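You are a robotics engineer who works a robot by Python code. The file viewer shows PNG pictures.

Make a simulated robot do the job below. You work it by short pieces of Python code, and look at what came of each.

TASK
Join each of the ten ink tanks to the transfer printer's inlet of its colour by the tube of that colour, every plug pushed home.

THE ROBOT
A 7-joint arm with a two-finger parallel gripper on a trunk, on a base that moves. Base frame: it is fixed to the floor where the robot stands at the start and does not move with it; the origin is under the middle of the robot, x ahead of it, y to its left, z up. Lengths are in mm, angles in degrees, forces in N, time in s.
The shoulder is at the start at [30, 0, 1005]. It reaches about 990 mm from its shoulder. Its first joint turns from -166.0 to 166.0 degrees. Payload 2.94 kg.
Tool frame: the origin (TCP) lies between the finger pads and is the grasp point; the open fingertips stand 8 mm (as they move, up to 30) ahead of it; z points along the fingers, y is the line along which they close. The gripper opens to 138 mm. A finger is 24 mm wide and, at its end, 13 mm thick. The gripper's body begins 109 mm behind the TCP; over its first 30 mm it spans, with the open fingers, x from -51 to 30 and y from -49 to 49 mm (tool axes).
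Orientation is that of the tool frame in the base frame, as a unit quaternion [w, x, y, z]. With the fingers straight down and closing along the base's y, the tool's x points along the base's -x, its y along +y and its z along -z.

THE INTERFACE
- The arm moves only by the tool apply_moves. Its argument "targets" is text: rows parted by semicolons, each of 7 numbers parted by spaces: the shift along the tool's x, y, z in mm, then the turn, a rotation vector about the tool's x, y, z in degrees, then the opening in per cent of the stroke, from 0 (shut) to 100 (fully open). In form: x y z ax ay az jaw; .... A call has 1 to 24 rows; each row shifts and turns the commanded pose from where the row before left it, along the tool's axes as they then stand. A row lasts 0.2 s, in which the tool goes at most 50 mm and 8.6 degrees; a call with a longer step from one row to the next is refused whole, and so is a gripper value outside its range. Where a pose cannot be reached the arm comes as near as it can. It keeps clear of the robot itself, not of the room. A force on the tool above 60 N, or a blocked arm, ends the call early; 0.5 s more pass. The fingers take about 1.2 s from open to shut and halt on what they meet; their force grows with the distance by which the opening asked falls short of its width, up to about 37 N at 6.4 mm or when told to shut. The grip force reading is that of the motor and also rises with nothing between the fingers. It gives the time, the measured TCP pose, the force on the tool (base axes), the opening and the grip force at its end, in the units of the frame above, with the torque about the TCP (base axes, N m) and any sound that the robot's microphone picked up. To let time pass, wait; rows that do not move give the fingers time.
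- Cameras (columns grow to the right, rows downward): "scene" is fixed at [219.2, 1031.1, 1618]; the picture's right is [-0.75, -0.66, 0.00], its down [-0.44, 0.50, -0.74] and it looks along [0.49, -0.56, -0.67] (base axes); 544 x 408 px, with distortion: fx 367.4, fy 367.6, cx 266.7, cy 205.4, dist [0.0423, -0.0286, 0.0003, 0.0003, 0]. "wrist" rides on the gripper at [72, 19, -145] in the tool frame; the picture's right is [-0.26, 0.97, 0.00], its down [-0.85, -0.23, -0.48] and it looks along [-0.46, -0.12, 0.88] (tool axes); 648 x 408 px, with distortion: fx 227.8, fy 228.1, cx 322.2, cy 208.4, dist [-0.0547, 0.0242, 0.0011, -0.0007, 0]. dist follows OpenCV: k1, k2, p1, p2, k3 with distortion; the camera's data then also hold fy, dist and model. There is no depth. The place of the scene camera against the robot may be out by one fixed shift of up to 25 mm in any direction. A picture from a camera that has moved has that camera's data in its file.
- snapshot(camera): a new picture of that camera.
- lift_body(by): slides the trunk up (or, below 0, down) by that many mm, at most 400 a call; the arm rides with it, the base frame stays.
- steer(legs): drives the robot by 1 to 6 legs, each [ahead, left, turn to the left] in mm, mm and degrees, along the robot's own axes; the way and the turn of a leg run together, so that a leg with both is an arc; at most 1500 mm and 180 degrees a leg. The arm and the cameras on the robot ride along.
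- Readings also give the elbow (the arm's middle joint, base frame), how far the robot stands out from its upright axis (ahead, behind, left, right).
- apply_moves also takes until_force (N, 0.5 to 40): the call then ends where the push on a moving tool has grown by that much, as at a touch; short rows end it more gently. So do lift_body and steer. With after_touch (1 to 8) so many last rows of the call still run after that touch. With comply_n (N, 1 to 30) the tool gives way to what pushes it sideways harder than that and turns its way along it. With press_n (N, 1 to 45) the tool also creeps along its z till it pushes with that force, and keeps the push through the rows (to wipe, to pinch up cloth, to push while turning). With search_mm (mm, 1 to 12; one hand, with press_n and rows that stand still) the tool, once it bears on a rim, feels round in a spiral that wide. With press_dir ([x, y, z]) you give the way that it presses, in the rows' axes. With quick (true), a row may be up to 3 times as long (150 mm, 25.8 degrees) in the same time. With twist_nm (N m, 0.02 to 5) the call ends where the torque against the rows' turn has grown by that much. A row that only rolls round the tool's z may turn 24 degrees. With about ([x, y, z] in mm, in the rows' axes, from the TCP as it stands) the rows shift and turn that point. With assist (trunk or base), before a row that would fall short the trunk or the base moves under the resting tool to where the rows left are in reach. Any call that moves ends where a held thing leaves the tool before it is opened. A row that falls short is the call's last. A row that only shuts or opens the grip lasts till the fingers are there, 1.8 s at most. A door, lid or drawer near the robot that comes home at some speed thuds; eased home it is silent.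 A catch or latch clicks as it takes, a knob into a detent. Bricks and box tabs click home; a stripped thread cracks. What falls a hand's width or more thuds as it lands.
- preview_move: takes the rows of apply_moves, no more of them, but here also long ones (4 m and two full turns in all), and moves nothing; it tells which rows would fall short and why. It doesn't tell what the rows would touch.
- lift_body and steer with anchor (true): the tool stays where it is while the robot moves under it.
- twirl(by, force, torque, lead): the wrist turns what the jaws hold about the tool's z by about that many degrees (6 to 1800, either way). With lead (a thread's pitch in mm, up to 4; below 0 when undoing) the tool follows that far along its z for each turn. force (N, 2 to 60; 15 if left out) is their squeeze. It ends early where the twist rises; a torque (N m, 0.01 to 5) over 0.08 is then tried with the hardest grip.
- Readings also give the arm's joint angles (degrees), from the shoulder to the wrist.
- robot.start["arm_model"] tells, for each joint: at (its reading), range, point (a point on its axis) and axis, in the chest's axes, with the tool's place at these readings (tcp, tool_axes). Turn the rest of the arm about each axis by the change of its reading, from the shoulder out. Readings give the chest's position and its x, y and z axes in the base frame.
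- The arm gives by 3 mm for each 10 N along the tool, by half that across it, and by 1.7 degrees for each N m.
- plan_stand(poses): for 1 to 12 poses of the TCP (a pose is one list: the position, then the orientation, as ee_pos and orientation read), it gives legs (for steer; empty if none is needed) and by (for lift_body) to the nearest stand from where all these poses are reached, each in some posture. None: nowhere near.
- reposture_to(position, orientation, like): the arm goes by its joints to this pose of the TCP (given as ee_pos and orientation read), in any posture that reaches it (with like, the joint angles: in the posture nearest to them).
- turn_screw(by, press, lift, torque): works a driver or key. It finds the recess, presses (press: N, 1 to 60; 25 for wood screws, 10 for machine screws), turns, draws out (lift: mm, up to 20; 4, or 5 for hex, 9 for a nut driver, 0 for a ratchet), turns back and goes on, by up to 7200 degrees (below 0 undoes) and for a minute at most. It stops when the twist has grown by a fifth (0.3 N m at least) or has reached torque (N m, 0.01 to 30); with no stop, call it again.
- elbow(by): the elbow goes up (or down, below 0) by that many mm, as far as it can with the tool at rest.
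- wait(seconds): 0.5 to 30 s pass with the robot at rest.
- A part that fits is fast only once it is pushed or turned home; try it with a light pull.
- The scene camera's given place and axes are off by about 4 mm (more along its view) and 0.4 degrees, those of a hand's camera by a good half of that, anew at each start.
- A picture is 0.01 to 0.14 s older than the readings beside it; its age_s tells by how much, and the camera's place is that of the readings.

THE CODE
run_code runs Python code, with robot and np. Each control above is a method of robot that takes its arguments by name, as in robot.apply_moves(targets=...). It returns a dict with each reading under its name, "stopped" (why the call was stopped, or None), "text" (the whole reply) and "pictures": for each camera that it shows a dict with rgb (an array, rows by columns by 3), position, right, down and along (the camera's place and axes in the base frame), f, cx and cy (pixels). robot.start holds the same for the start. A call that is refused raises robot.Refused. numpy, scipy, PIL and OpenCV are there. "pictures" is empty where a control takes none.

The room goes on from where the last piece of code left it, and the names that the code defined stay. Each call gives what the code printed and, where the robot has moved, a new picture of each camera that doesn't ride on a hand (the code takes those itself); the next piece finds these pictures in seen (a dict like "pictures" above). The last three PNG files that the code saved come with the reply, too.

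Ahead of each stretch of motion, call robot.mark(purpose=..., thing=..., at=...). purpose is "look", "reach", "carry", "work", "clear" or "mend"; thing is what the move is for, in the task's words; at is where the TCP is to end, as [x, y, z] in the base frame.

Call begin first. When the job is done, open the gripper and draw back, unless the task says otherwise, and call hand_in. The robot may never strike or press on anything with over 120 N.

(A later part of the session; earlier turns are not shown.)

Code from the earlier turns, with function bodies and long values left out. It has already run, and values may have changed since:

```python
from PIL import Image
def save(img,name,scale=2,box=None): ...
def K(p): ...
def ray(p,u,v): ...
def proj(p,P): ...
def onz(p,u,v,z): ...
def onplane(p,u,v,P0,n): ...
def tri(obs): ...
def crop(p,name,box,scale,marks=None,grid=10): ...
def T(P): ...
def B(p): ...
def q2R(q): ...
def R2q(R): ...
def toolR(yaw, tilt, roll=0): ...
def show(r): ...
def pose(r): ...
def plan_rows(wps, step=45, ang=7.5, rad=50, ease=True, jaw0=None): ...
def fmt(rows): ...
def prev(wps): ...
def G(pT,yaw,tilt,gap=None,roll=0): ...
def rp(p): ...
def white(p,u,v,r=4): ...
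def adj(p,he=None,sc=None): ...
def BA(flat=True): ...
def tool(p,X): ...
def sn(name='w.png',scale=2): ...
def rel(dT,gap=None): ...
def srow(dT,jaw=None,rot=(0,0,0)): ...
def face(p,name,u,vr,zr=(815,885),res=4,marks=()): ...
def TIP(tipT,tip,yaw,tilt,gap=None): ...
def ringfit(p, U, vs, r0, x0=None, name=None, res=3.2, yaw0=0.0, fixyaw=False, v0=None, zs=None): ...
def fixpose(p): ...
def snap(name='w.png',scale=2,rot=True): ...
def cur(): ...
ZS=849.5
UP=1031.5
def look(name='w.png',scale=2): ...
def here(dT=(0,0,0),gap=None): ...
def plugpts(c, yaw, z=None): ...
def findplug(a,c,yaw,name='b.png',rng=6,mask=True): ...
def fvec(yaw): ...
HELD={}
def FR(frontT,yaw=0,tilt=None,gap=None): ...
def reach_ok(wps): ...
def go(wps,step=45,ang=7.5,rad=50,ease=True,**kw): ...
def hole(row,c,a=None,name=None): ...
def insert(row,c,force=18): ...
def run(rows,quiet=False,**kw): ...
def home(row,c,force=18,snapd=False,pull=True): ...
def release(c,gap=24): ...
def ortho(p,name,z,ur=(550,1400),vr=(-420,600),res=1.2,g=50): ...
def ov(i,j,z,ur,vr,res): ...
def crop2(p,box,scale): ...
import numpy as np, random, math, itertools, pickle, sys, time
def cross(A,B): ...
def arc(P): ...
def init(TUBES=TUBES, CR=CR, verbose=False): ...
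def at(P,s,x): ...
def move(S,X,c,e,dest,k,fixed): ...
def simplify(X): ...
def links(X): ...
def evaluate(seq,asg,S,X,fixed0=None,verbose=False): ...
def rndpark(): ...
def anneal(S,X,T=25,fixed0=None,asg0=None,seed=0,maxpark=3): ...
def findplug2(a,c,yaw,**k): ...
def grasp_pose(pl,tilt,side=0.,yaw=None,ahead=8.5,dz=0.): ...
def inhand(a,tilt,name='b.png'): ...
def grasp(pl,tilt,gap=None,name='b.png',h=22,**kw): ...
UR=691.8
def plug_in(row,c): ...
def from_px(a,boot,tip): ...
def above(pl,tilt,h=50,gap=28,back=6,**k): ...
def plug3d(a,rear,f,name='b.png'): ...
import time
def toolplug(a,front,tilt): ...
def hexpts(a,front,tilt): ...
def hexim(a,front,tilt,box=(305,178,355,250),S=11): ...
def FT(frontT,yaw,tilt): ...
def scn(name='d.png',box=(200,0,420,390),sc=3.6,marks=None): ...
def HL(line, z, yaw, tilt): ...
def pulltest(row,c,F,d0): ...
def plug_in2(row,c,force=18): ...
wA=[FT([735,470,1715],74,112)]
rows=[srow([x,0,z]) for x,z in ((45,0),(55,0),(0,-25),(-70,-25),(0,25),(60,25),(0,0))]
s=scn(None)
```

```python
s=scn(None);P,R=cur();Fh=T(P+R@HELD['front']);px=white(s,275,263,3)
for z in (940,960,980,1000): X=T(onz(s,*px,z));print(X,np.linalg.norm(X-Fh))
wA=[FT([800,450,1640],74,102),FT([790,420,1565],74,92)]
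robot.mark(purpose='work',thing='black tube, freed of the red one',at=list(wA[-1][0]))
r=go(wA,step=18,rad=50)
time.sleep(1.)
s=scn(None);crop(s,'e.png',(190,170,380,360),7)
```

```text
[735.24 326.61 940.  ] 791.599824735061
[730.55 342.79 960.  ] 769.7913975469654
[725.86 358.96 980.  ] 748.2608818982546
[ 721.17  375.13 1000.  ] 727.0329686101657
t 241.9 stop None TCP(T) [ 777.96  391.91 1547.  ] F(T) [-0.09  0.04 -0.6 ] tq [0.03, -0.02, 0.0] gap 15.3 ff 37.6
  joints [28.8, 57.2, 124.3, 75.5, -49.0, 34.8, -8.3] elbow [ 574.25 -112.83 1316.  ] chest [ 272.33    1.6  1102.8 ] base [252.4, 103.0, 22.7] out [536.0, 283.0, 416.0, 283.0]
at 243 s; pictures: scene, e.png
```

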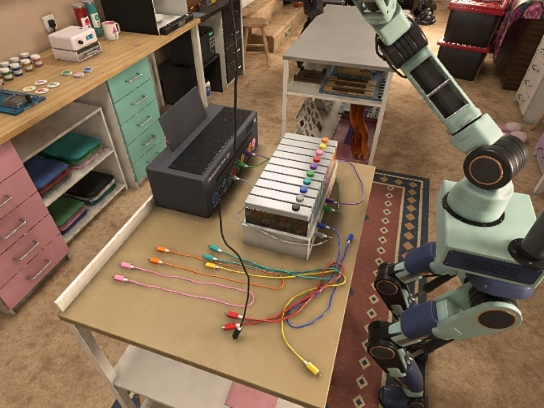

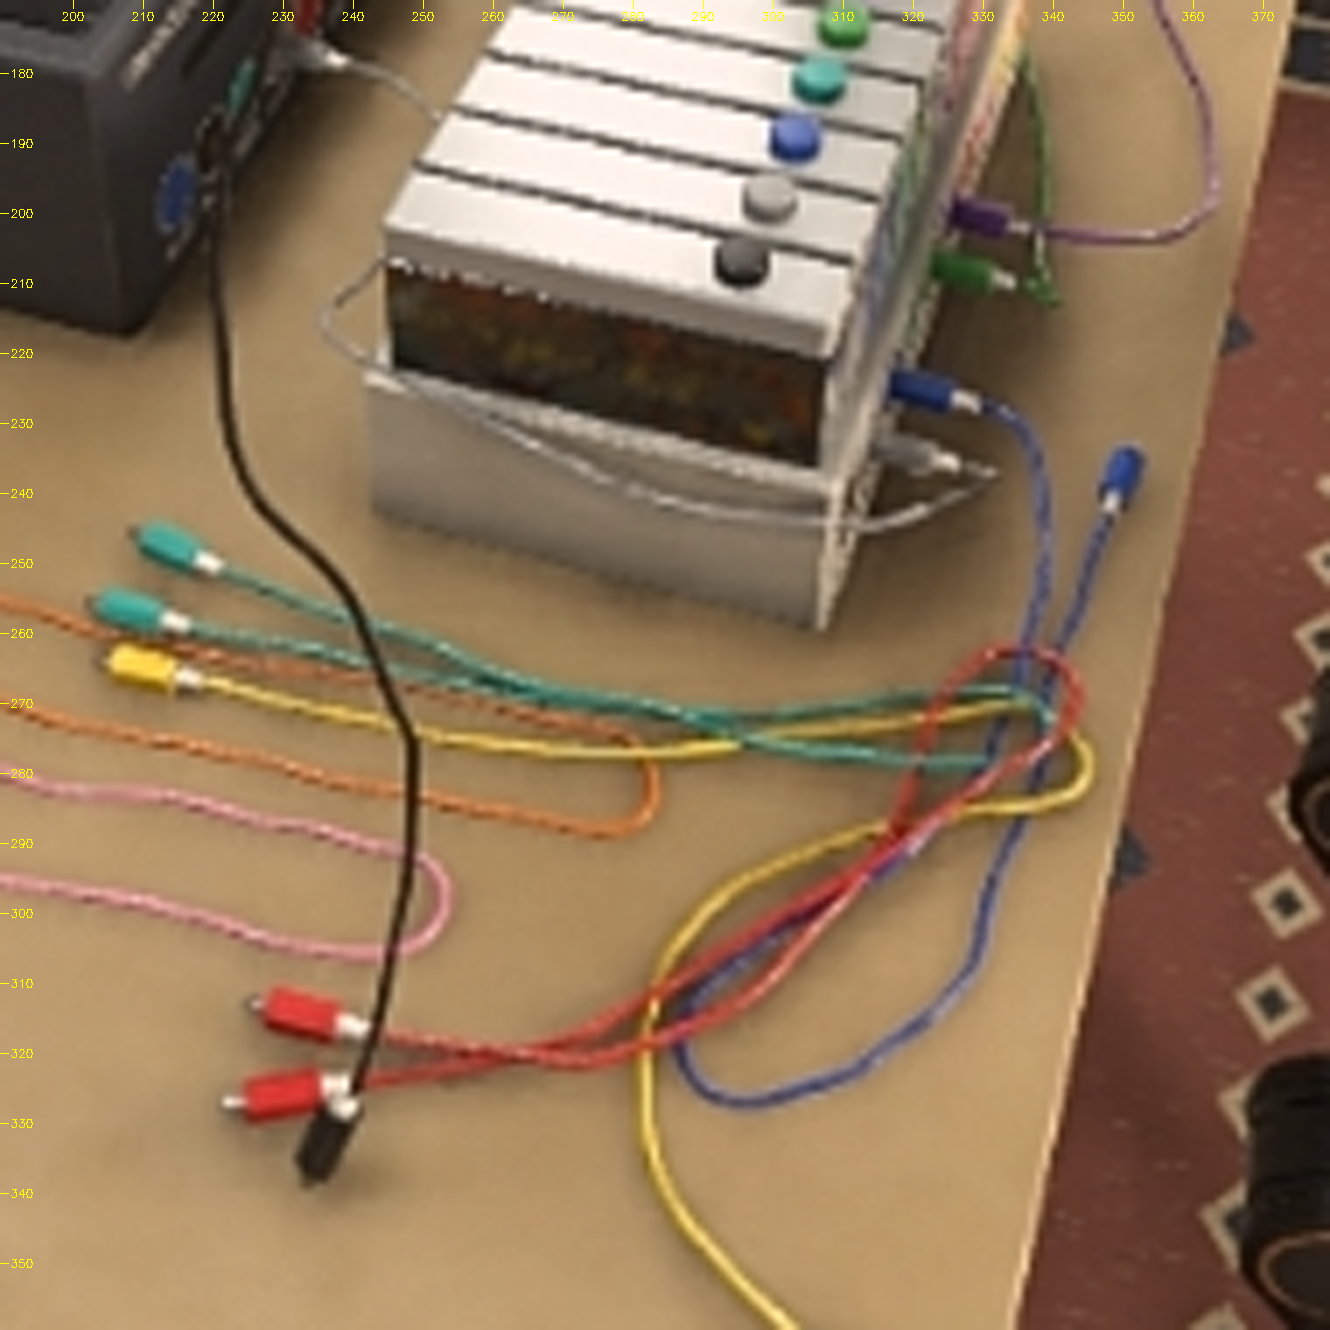

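```python
print(T(onz(s,234,338,800)),T(onz(s,239,327.5,825)),T(onz(s,237,325,806)),T(onz(s,239,316,806)))
wps=[HL((735,515),1500,72,82),HL((650,505),1410,68,62),HL((610,410),1295,55,38),HL((600,290),1165,30,18),HL((610,195),1020,5,14),FR([UR-16,166,905]),FR([UR-13,166,868]),FR([UR-13,166,ZS])]
prev(wps)
robot.mark(purpose='carry',thing='black tube plug',at=list(wps[-1][0]))
r=go(wps,step=32,rad=45)
H,a,d=hole('R','black',name='w.png')
Image.fromarray(hexim(a,HELD['front'],HELD['tilt'],box=(290,160,380,250),S=10)).save('b.png')
s=scn(None);crop(s,'e.png',(190,170,380,380),6.5)
```

```text
[798.15 479.54 800.  ] [790.48 463.58 825.  ] [802.72 449.18 806.  ] [807.42 425.04 806.  ]
preview: every row is in reach
t 251.1 stop None TCP(T) [653.36 168.95 875.8 ] F(T) [-0.45 -0.04  0.6 ] tq [0.0, 0.03, 0.01] gap 15.3 ff 37.1
  joints [20.0, 28.8, 56.1, 135.3, -67.3, 33.7, 90.6] elbow [ 492.76  -34.5  1409.6 ] chest [ 273.04    2.28 1102.7 ] base [252.3, 103.0, 22.7] out [404.0, 283.0, 283.0, 283.0]
ringfit [-0.54  0.9  -0.2   0.2  15.75  0.25] sd [0.48 0.37 0.52 0.06 0.04 0.07] n 300 mad 0.268432109591215
hole T [691.26 167.2  849.3 ] in tool [-29.48  -2.77  34.34] to go [13.4  -0.82 -1.1 ]
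at 251 s; pictures: scene, w.png, b.png, e.png
```

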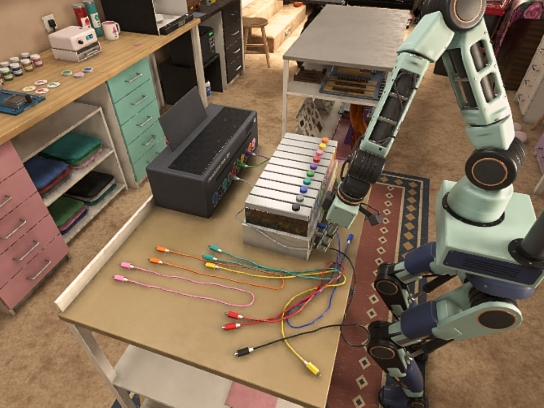

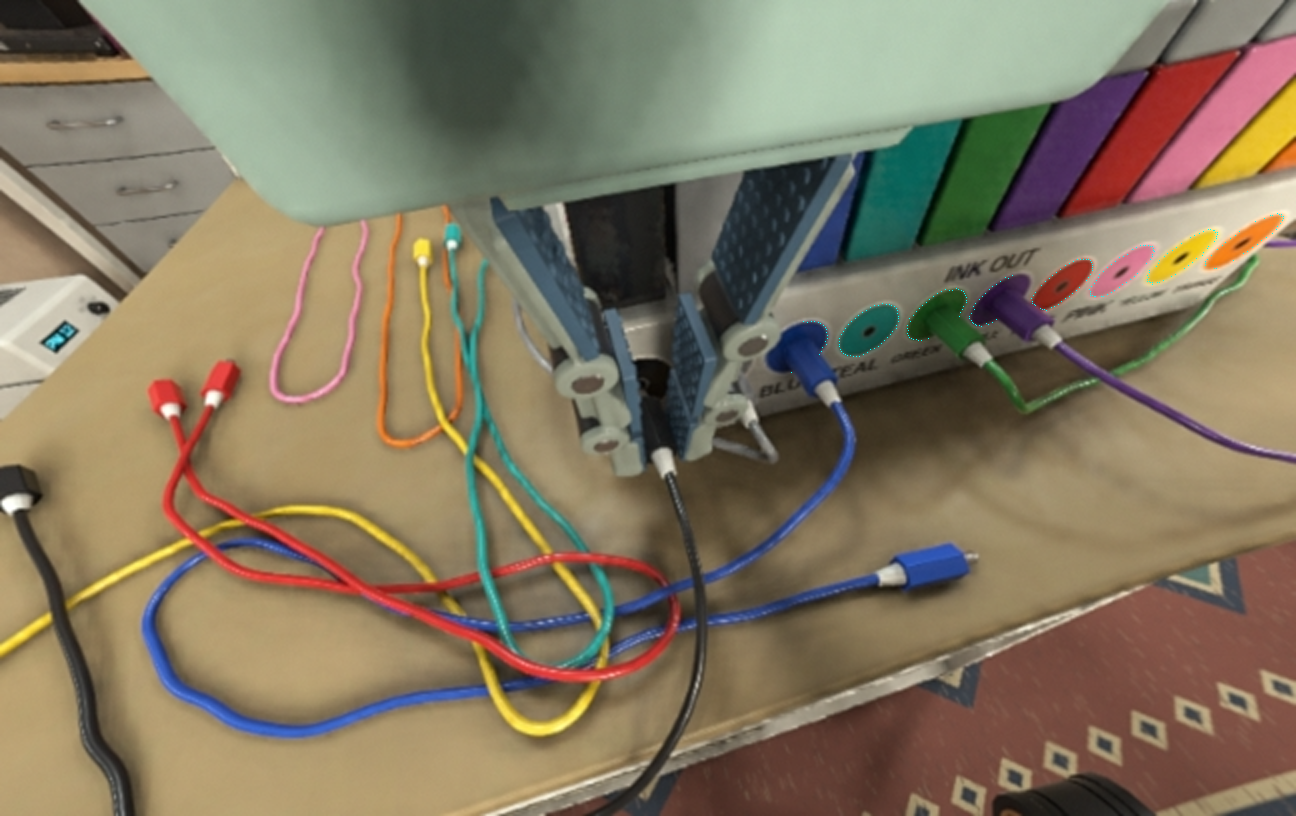

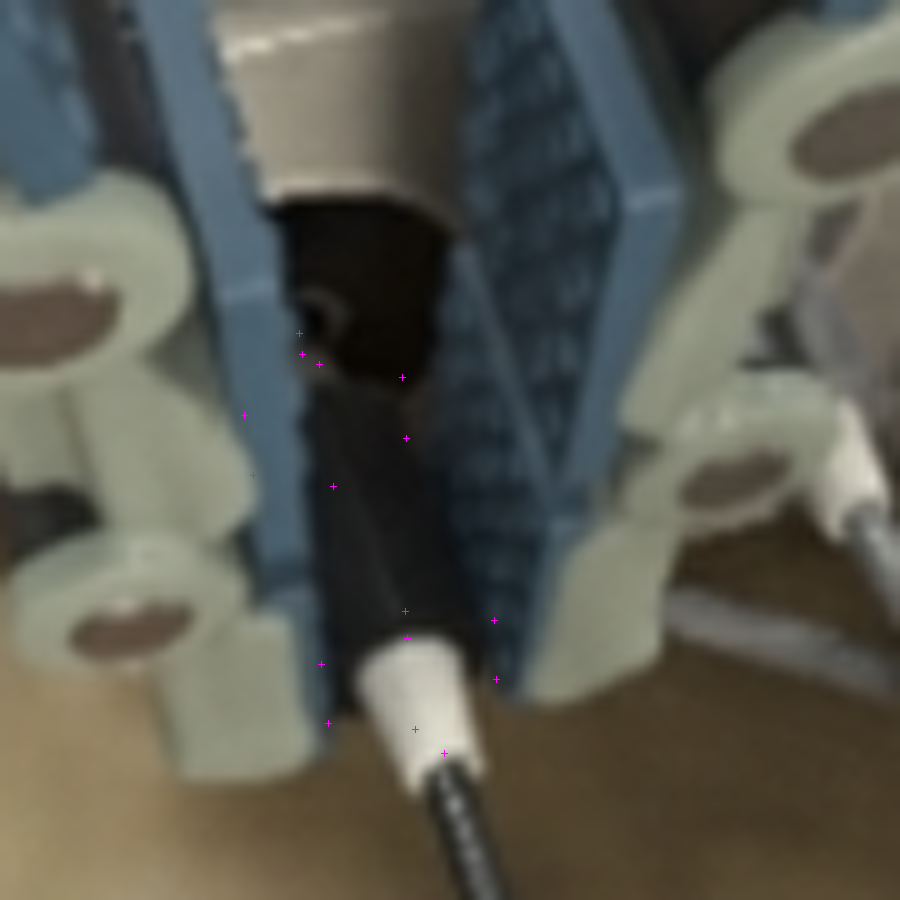

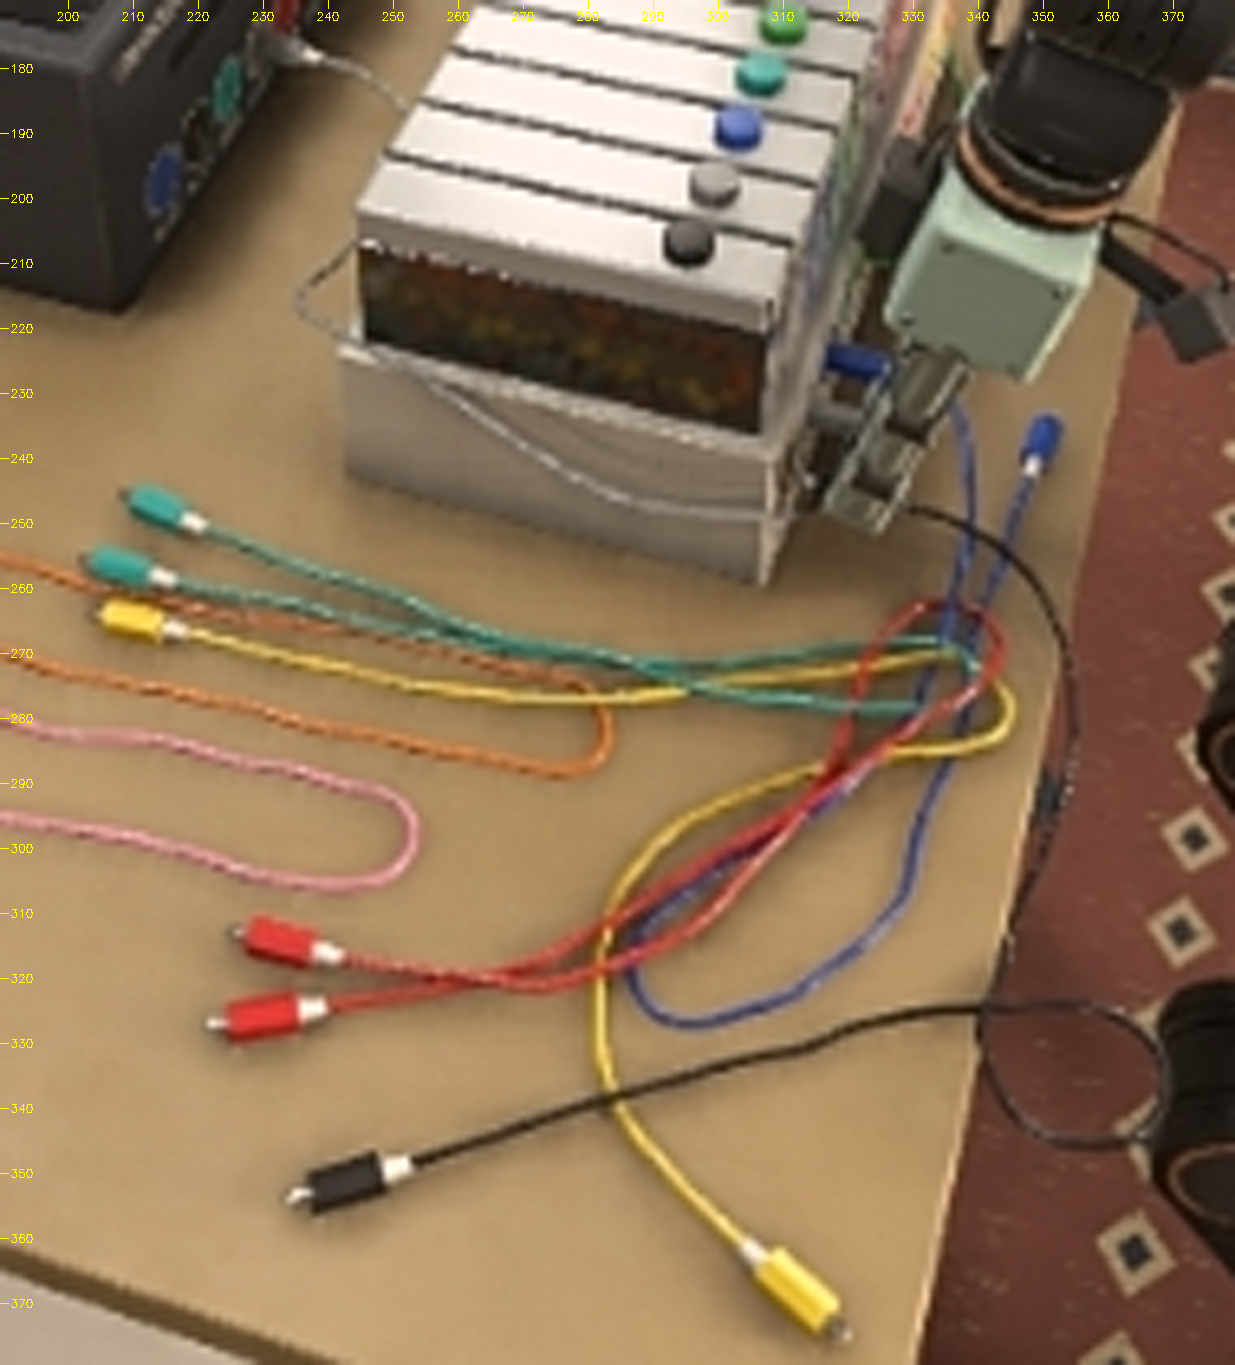

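```python
HELD['front']=np.array([-16.3,-2.0,30.3])
ok=plug_in2('R','black')
a=look('w.png')
crop(a,'c.png',(170,240,370,380),7)
crop(a,'d.png',(50,160,250,330),6)
```

```text
ringfit [-0.54  0.9  -0.2   0.2  15.75  0.25] sd [0.48 0.37 0.52 0.06 0.04 0.07] n 300 mad 0.268432109591215
hole T [691.26 167.2  849.3 ] in tool [-29.48  -2.77  34.34] to go [13.76 -0.82 -0.79]
F [-4.81  1.19  2.8 ] None
ringfit [-0.56  0.02  2.27  0.2  15.72  0.44] sd [0.44 0.35 0.5  0.06 0.03 0.07] n 284 mad 0.2419796551787785
hole T [691.24 166.32 851.77] in tool [-22.55  -0.59  30.24] to go [6.06 1.41 1.54]
  >> ['the tool went since the first touch: [7.5, 2.8, 1.2]', 'heard: snap', 'stopped in row 6: it sank and bears again, or is held from two sides; the commanded pose is now the measured o']
search: F [-3.62 -0.69  2.5 ] snap True
ringfit [-1.7  -0.67  1.65  0.26 15.76  0.35] sd [0.37 0.34 0.5  0.05 0.04 0.07] n 280 mad 0.3018354293213168
hole T [690.1  165.63 851.15] in tool [-16.15  -0.59  29.21] to go [-0.32  1.42  1.03]
pull 2.949393254395546 [ 3.87 -0.62  2.1 ]
ringfit [-1.67 -1.48  0.73  0.15 15.8   0.24] sd [0.36 0.33 0.49 0.05 0.04 0.07] n 290 mad 0.2783779810298128
hole T [690.13 164.82 850.23] in tool [-16.45  -0.77  29.67] to go [0.04 1.23 0.63]
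HELD
at 257 s; pictures: scene, w.png, c.png, d.png
```

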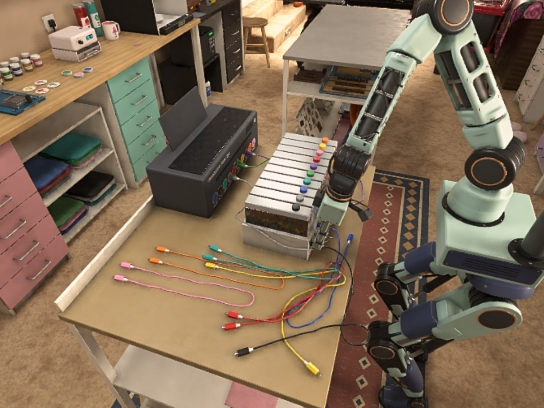

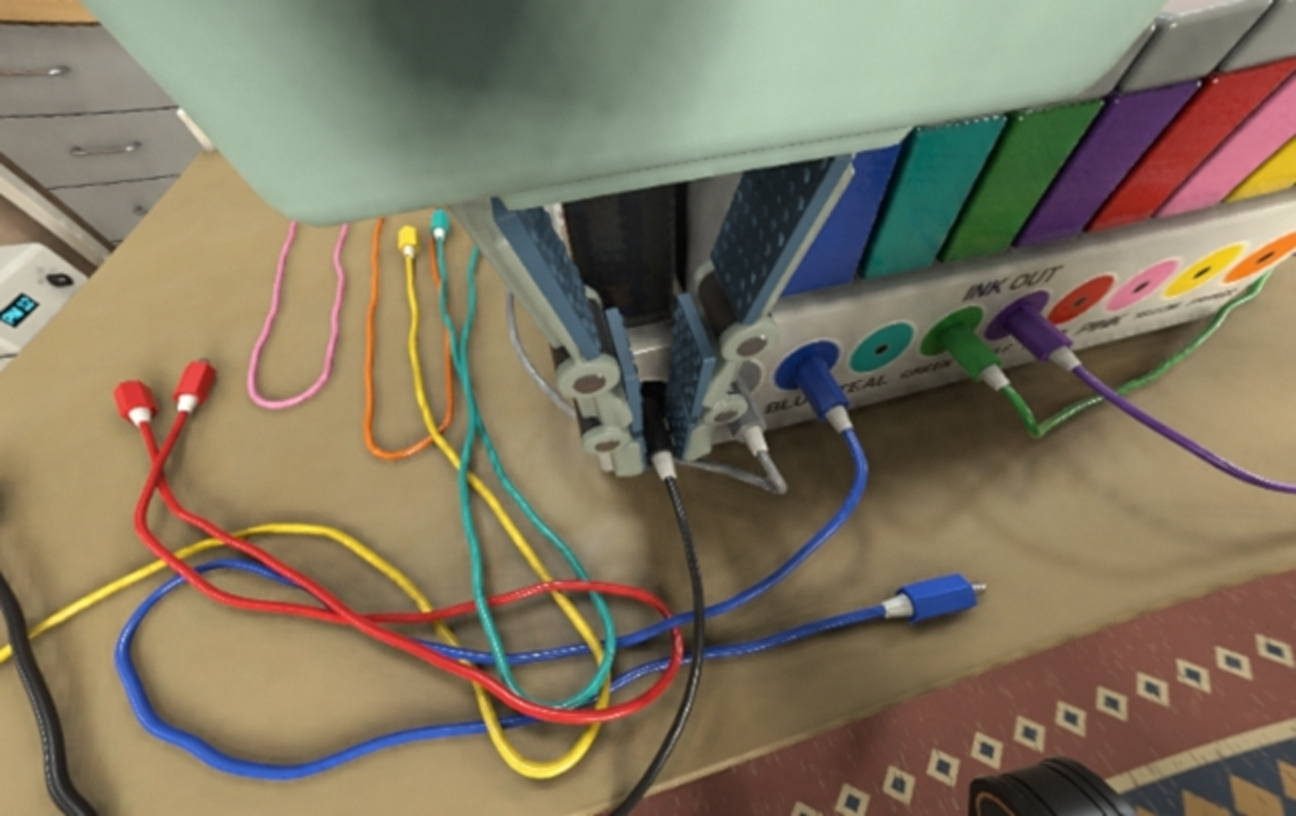

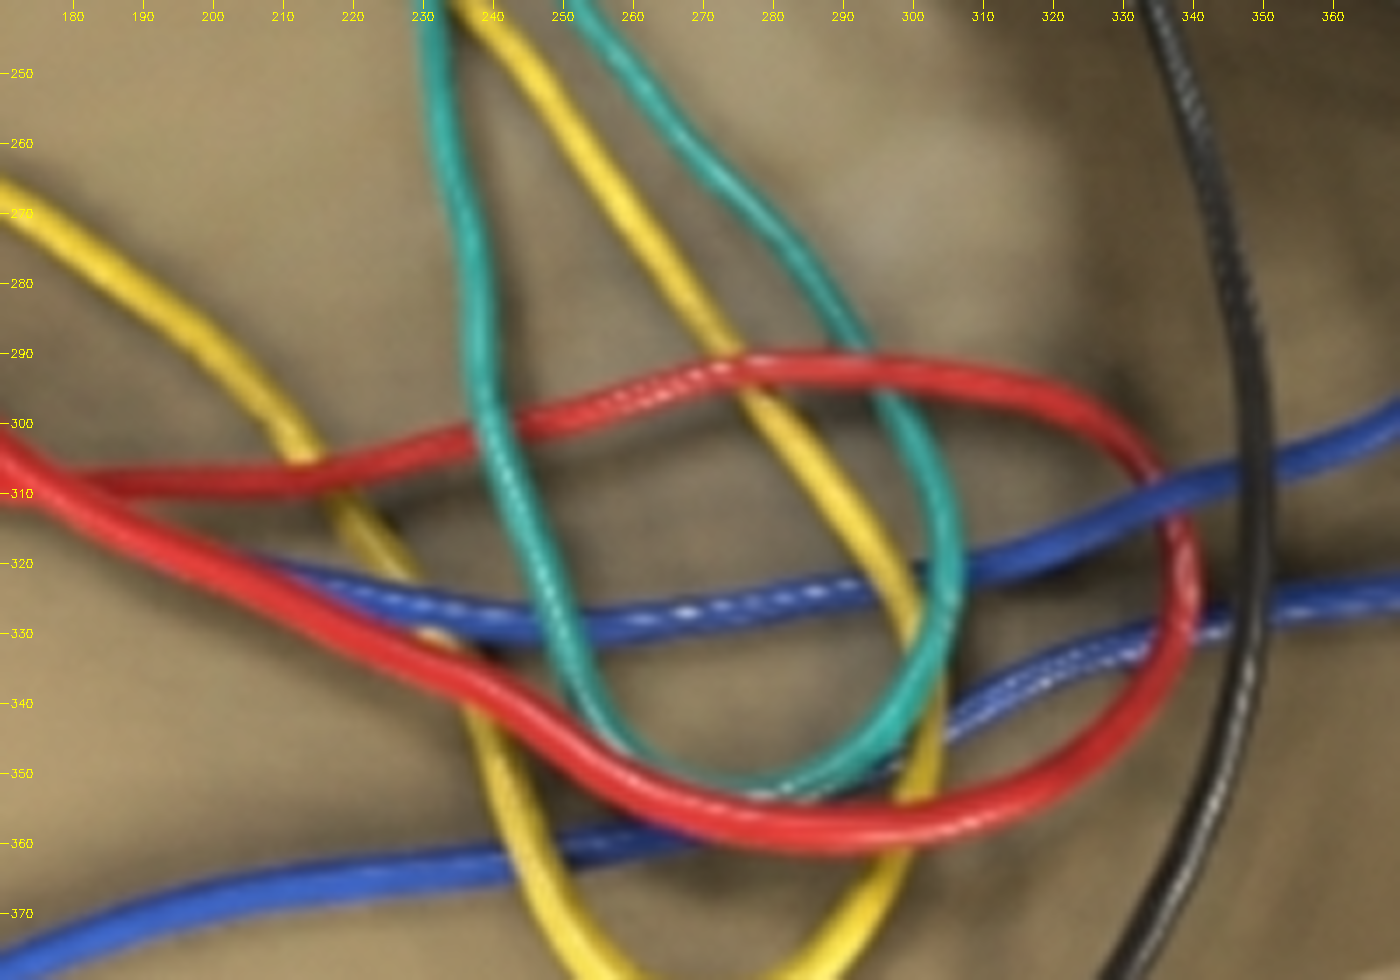

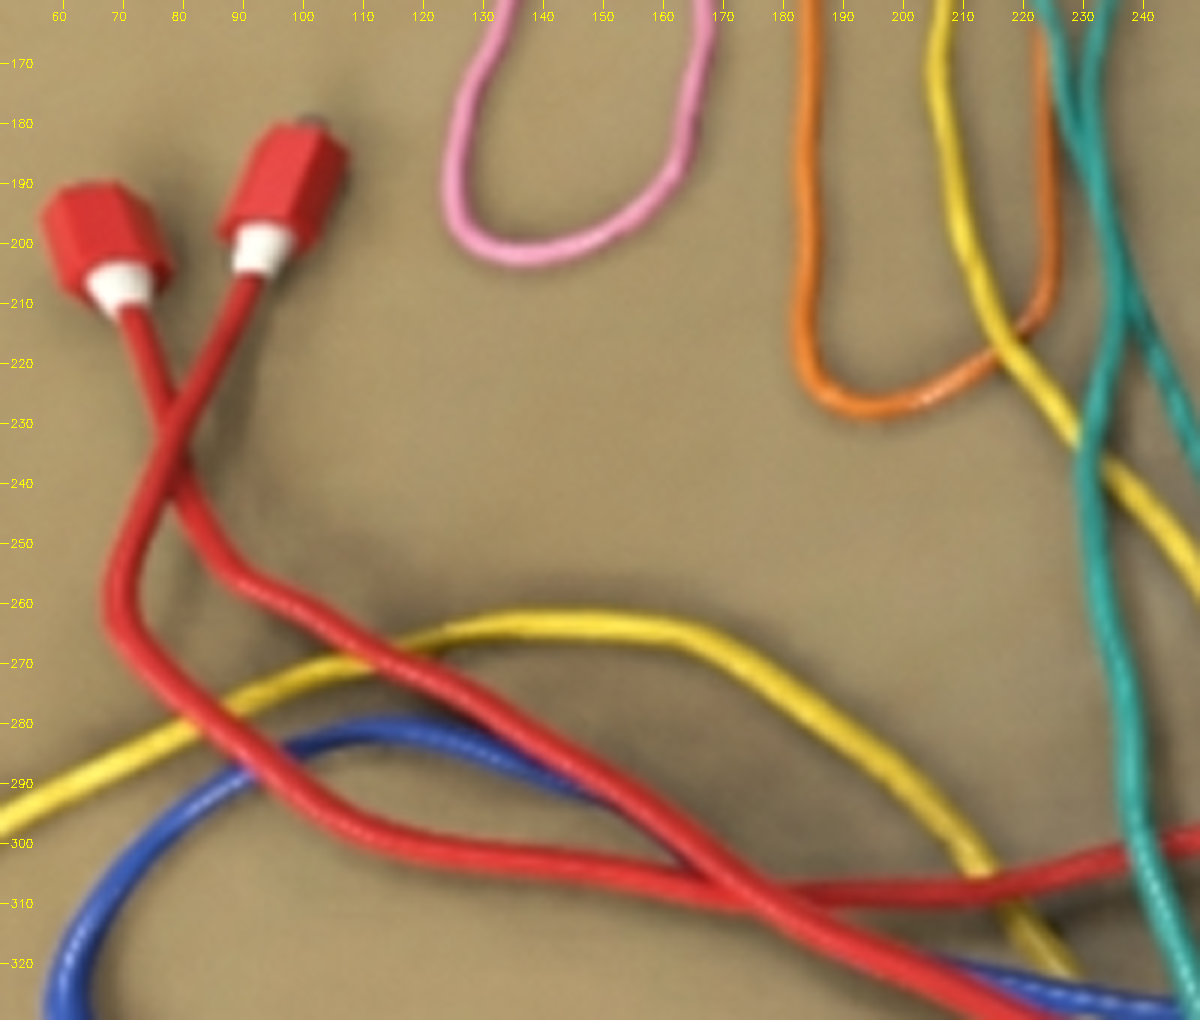

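```python
s=scn(None)
b_=white(s,251,349,3);print(b_);pl=from_px(s,b_,(235.3,353.6))
release('black')
robot.mark(purpose='reach',thing='black tube, second plug',at=list(grasp_pose(pl,12,dz=-1.5)[0]))
wps=[here((-12,2,50)),G([690,350,920],12,12,26),above(pl,12,h=42,gap=26)]
r=go(wps,rad=50)
a=look('w.png')
pl=findplug2(a,pl[:2],pl[2],mask=False)
```

```text
(np.float64(250.39165911151406), np.float64(349.0199456029012))
from px [753.88 497.89] 36.50761674234173 len 35.627112657365984
t 260.6 stop None TCP(T) [746.54 500.48 874.5 ] F(T) [-0.17 -0.69  0.3 ] tq [-0.01, -0.03, 0.01] gap 25.9 ff 0.1
  joints [-19.4, 64.6, 56.6, 72.2, -61.9, 61.5, 44.9] elbow [ 610.41  141.65 1239.7 ] chest [ 273.26    1.76 1103.6 ] base [252.4, 103.0, 22.7] out [513.0, 283.0, 533.0, 283.0]
plug rear [756.88 500.39  41.01] score 2.00
plug rear [754.38 497.39  35.76] score 1.44
at 261 s; pictures: scene, w.png, b.png
```

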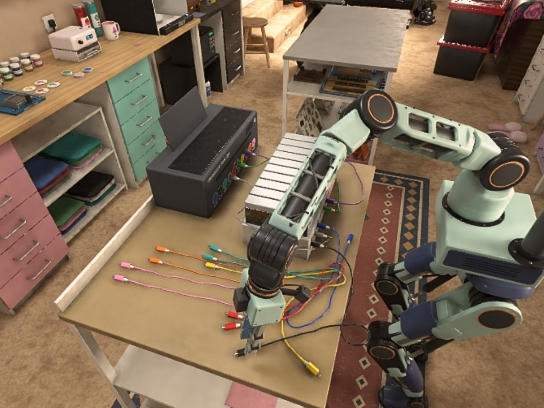

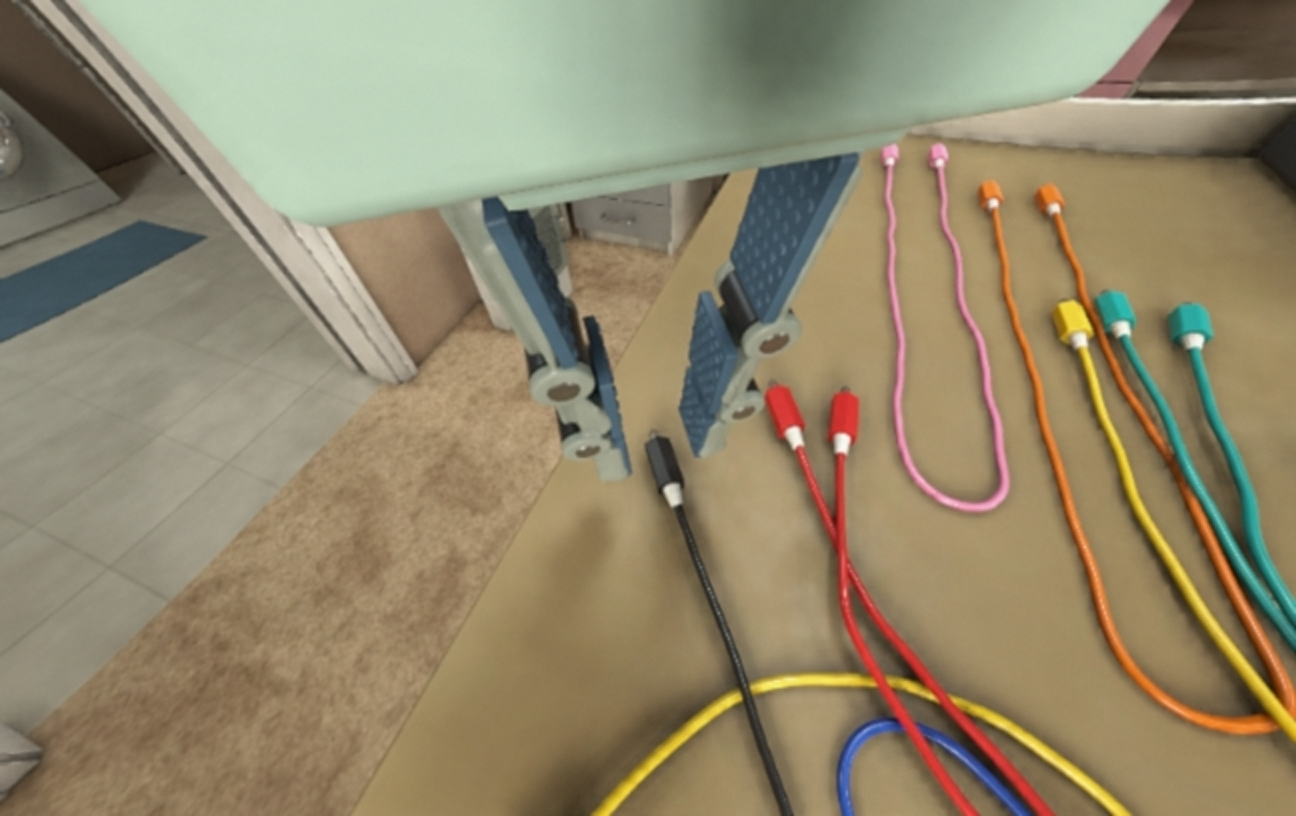

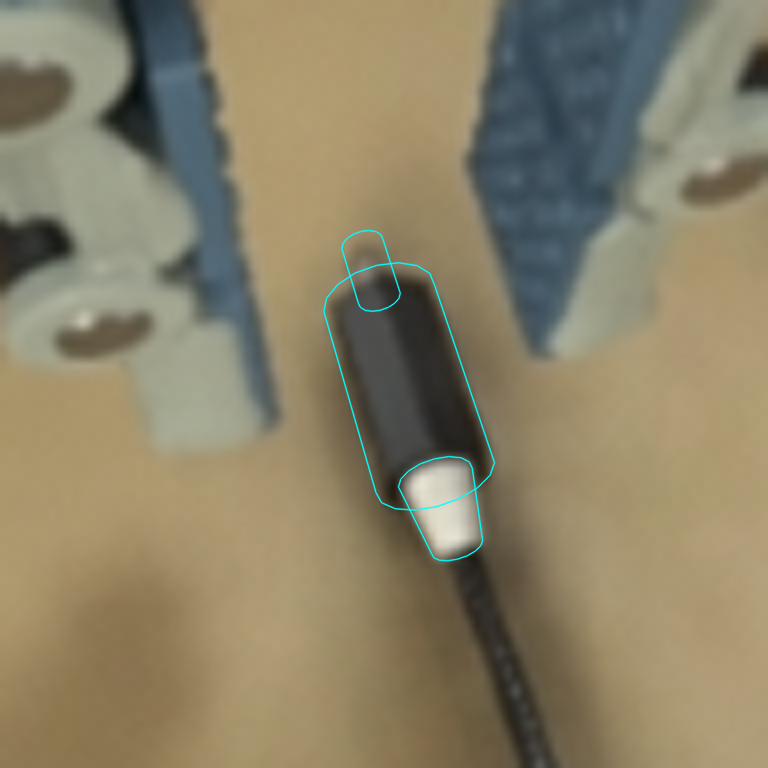

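```python
a=grasp(pl,12,gap=26,dz=-1.6);print(HELD)
wA=[here((-5,-3,50)),FT([740,440,1050],25,28),FT([780,280,1280],5,42),FT([900,130,1390],-5,55),FT([985,70,1370],-5,55)]
wB=[FT([1000,45,1200],0,35),FT([1000,38,1000],0,18),FR([UP-24,36,875]),FR([UP-16,36,ZS])]
prev(wA+wB)
robot.mark(purpose='carry',thing='black tube, second plug',at=list(wB[-1][0]))
r=go(wA,step=40,rad=60)
s=scn(None);crop(s,'e.png',(160,0,380,330),4.3)
```

```text
t 262.3 stop None TCP(T) [755.82 497.81 831.8 ] F(T) [ 1.06  0.22 -0.1 ] tq [0.02, -0.02, 0.01] gap 15.3 ff 36.6
  joints [-20.0, 68.6, 54.7, 71.7, -65.3, 58.0, 46.5] elbow [ 614.53  147.32 1218.8 ] chest [ 274.      1.46 1105.9 ] base [252.4, 103.0, 22.7] out [520.0, 283.0, 533.0, 283.0]
grasp err [-0.76 -0.67  1.69]
plug rear [753.76 496.18  27.04] score 1.48
front in tool [-17.53  -2.26  31.15] yaw diff -9.0
{'tilt': 12, 'front': array([-17.53,  -2.  ,  31.15])}
preview: every row is in reach
t 267.2 stop None TCP(T) [ 951.88   74.12 1369.3 ] F(T) [-1.28  0.84 -0.8 ] tq [0.01, 0.02, 0.0] gap 15.3 ff 36.8
  joints [43.1, 24.4, 81.0, 73.7, -60.4, 58.6, 44.9] elbow [ 439.33  -77.84 1429.5 ] chest [ 273.33    0.87 1103.2 ] base [252.3, 103.0, 22.7] out [712.0, 283.0, 283.0, 283.0]
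at 267 s; pictures: scene, b.png, e.png
```

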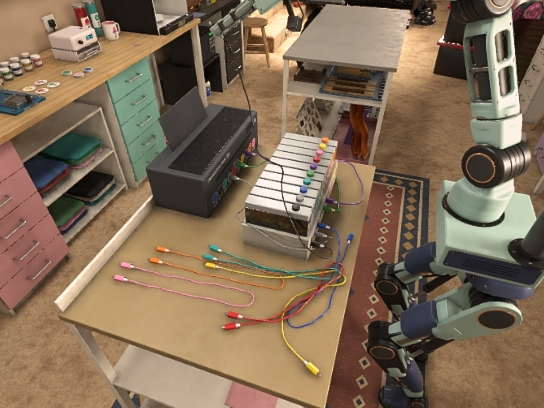

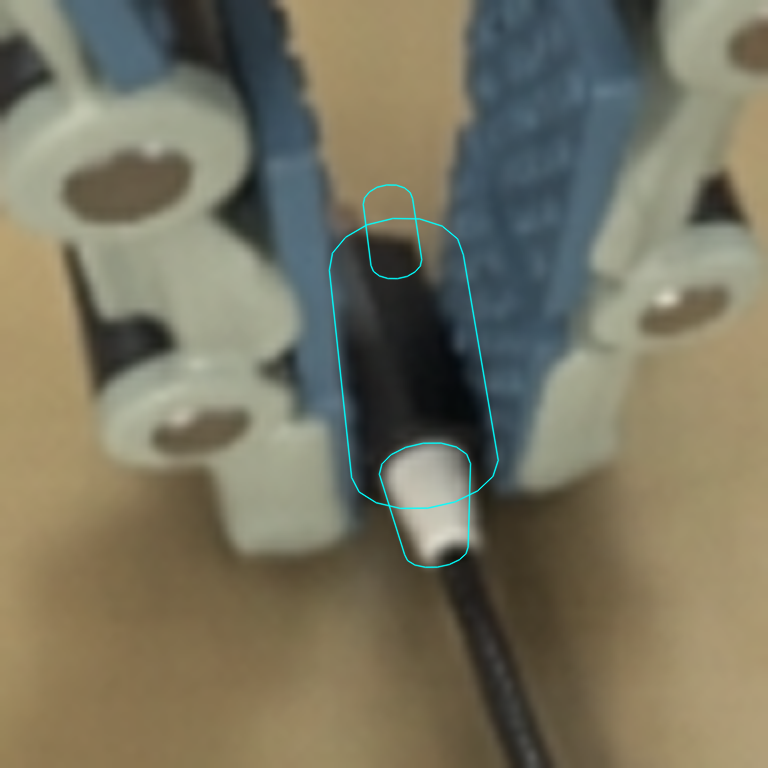

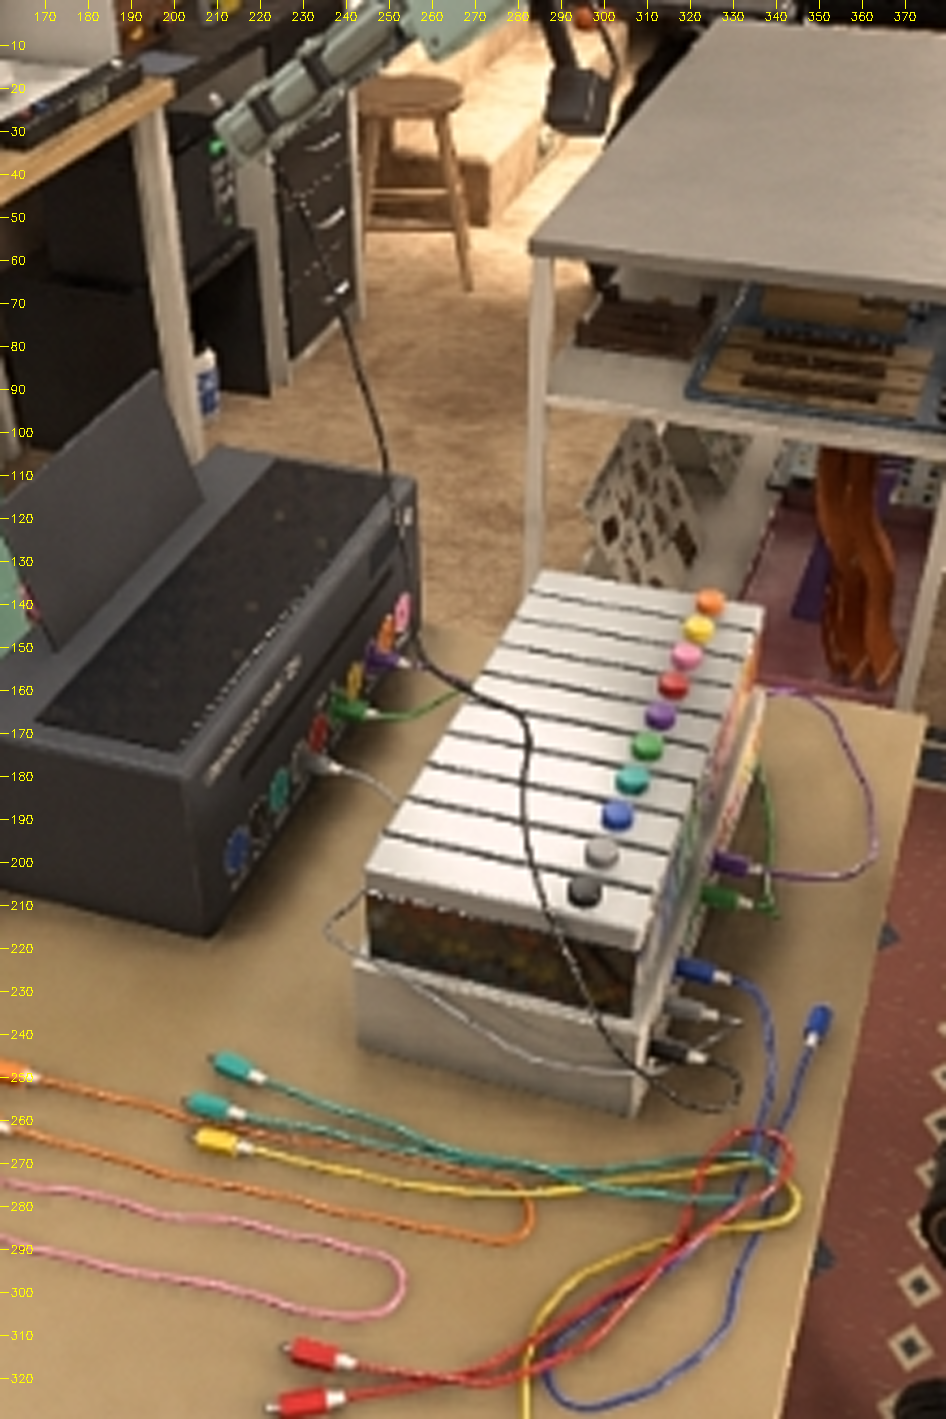

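```python
wB=[FT([985,0,1220],-15,38),FT([998,10,1020],-8,18),FR([UP-24,34,878]),FR([UP-16,36,ZS])]
r=go(wB,step=36,rad=50)
H,a,d=hole('P','black',name='w.png')
Image.fromarray(hexim(a,HELD['front'],HELD['tilt'],box=(290,160,380,250),S=10)).save('b.png')
s=scn(None);crop(s,'e.png',(190,110,380,280),7)
```

```text
t 270.9 stop None TCP(T) [991.67  35.39 874.9 ] F(T) [-0.52  0.32  0.3 ] tq [-0.06, 0.02, 0.0] gap 15.3 ff 36.8
  joints [25.1, 68.4, 59.6, 65.4, -63.4, 63.7, 32.7] elbow [ 625.93 -110.63 1217.9 ] chest [ 272.09    1.81 1102.6 ] base [252.3, 103.0, 22.7] out [745.0, 283.0, 283.0, 283.0]
ringfit [ 0.29 -0.13 -1.4   0.15 15.61  0.11] sd [0.16 0.09 0.17 0.04 0.04 0.05] n 240 mad 0.296417403244579
hole T [1031.79   36.17  848.1 ] in tool [-31.29   0.78  33.28] to go [13.89  2.82  0.8 ]
at 271 s; pictures: scene, w.png, b.png, e.png
```

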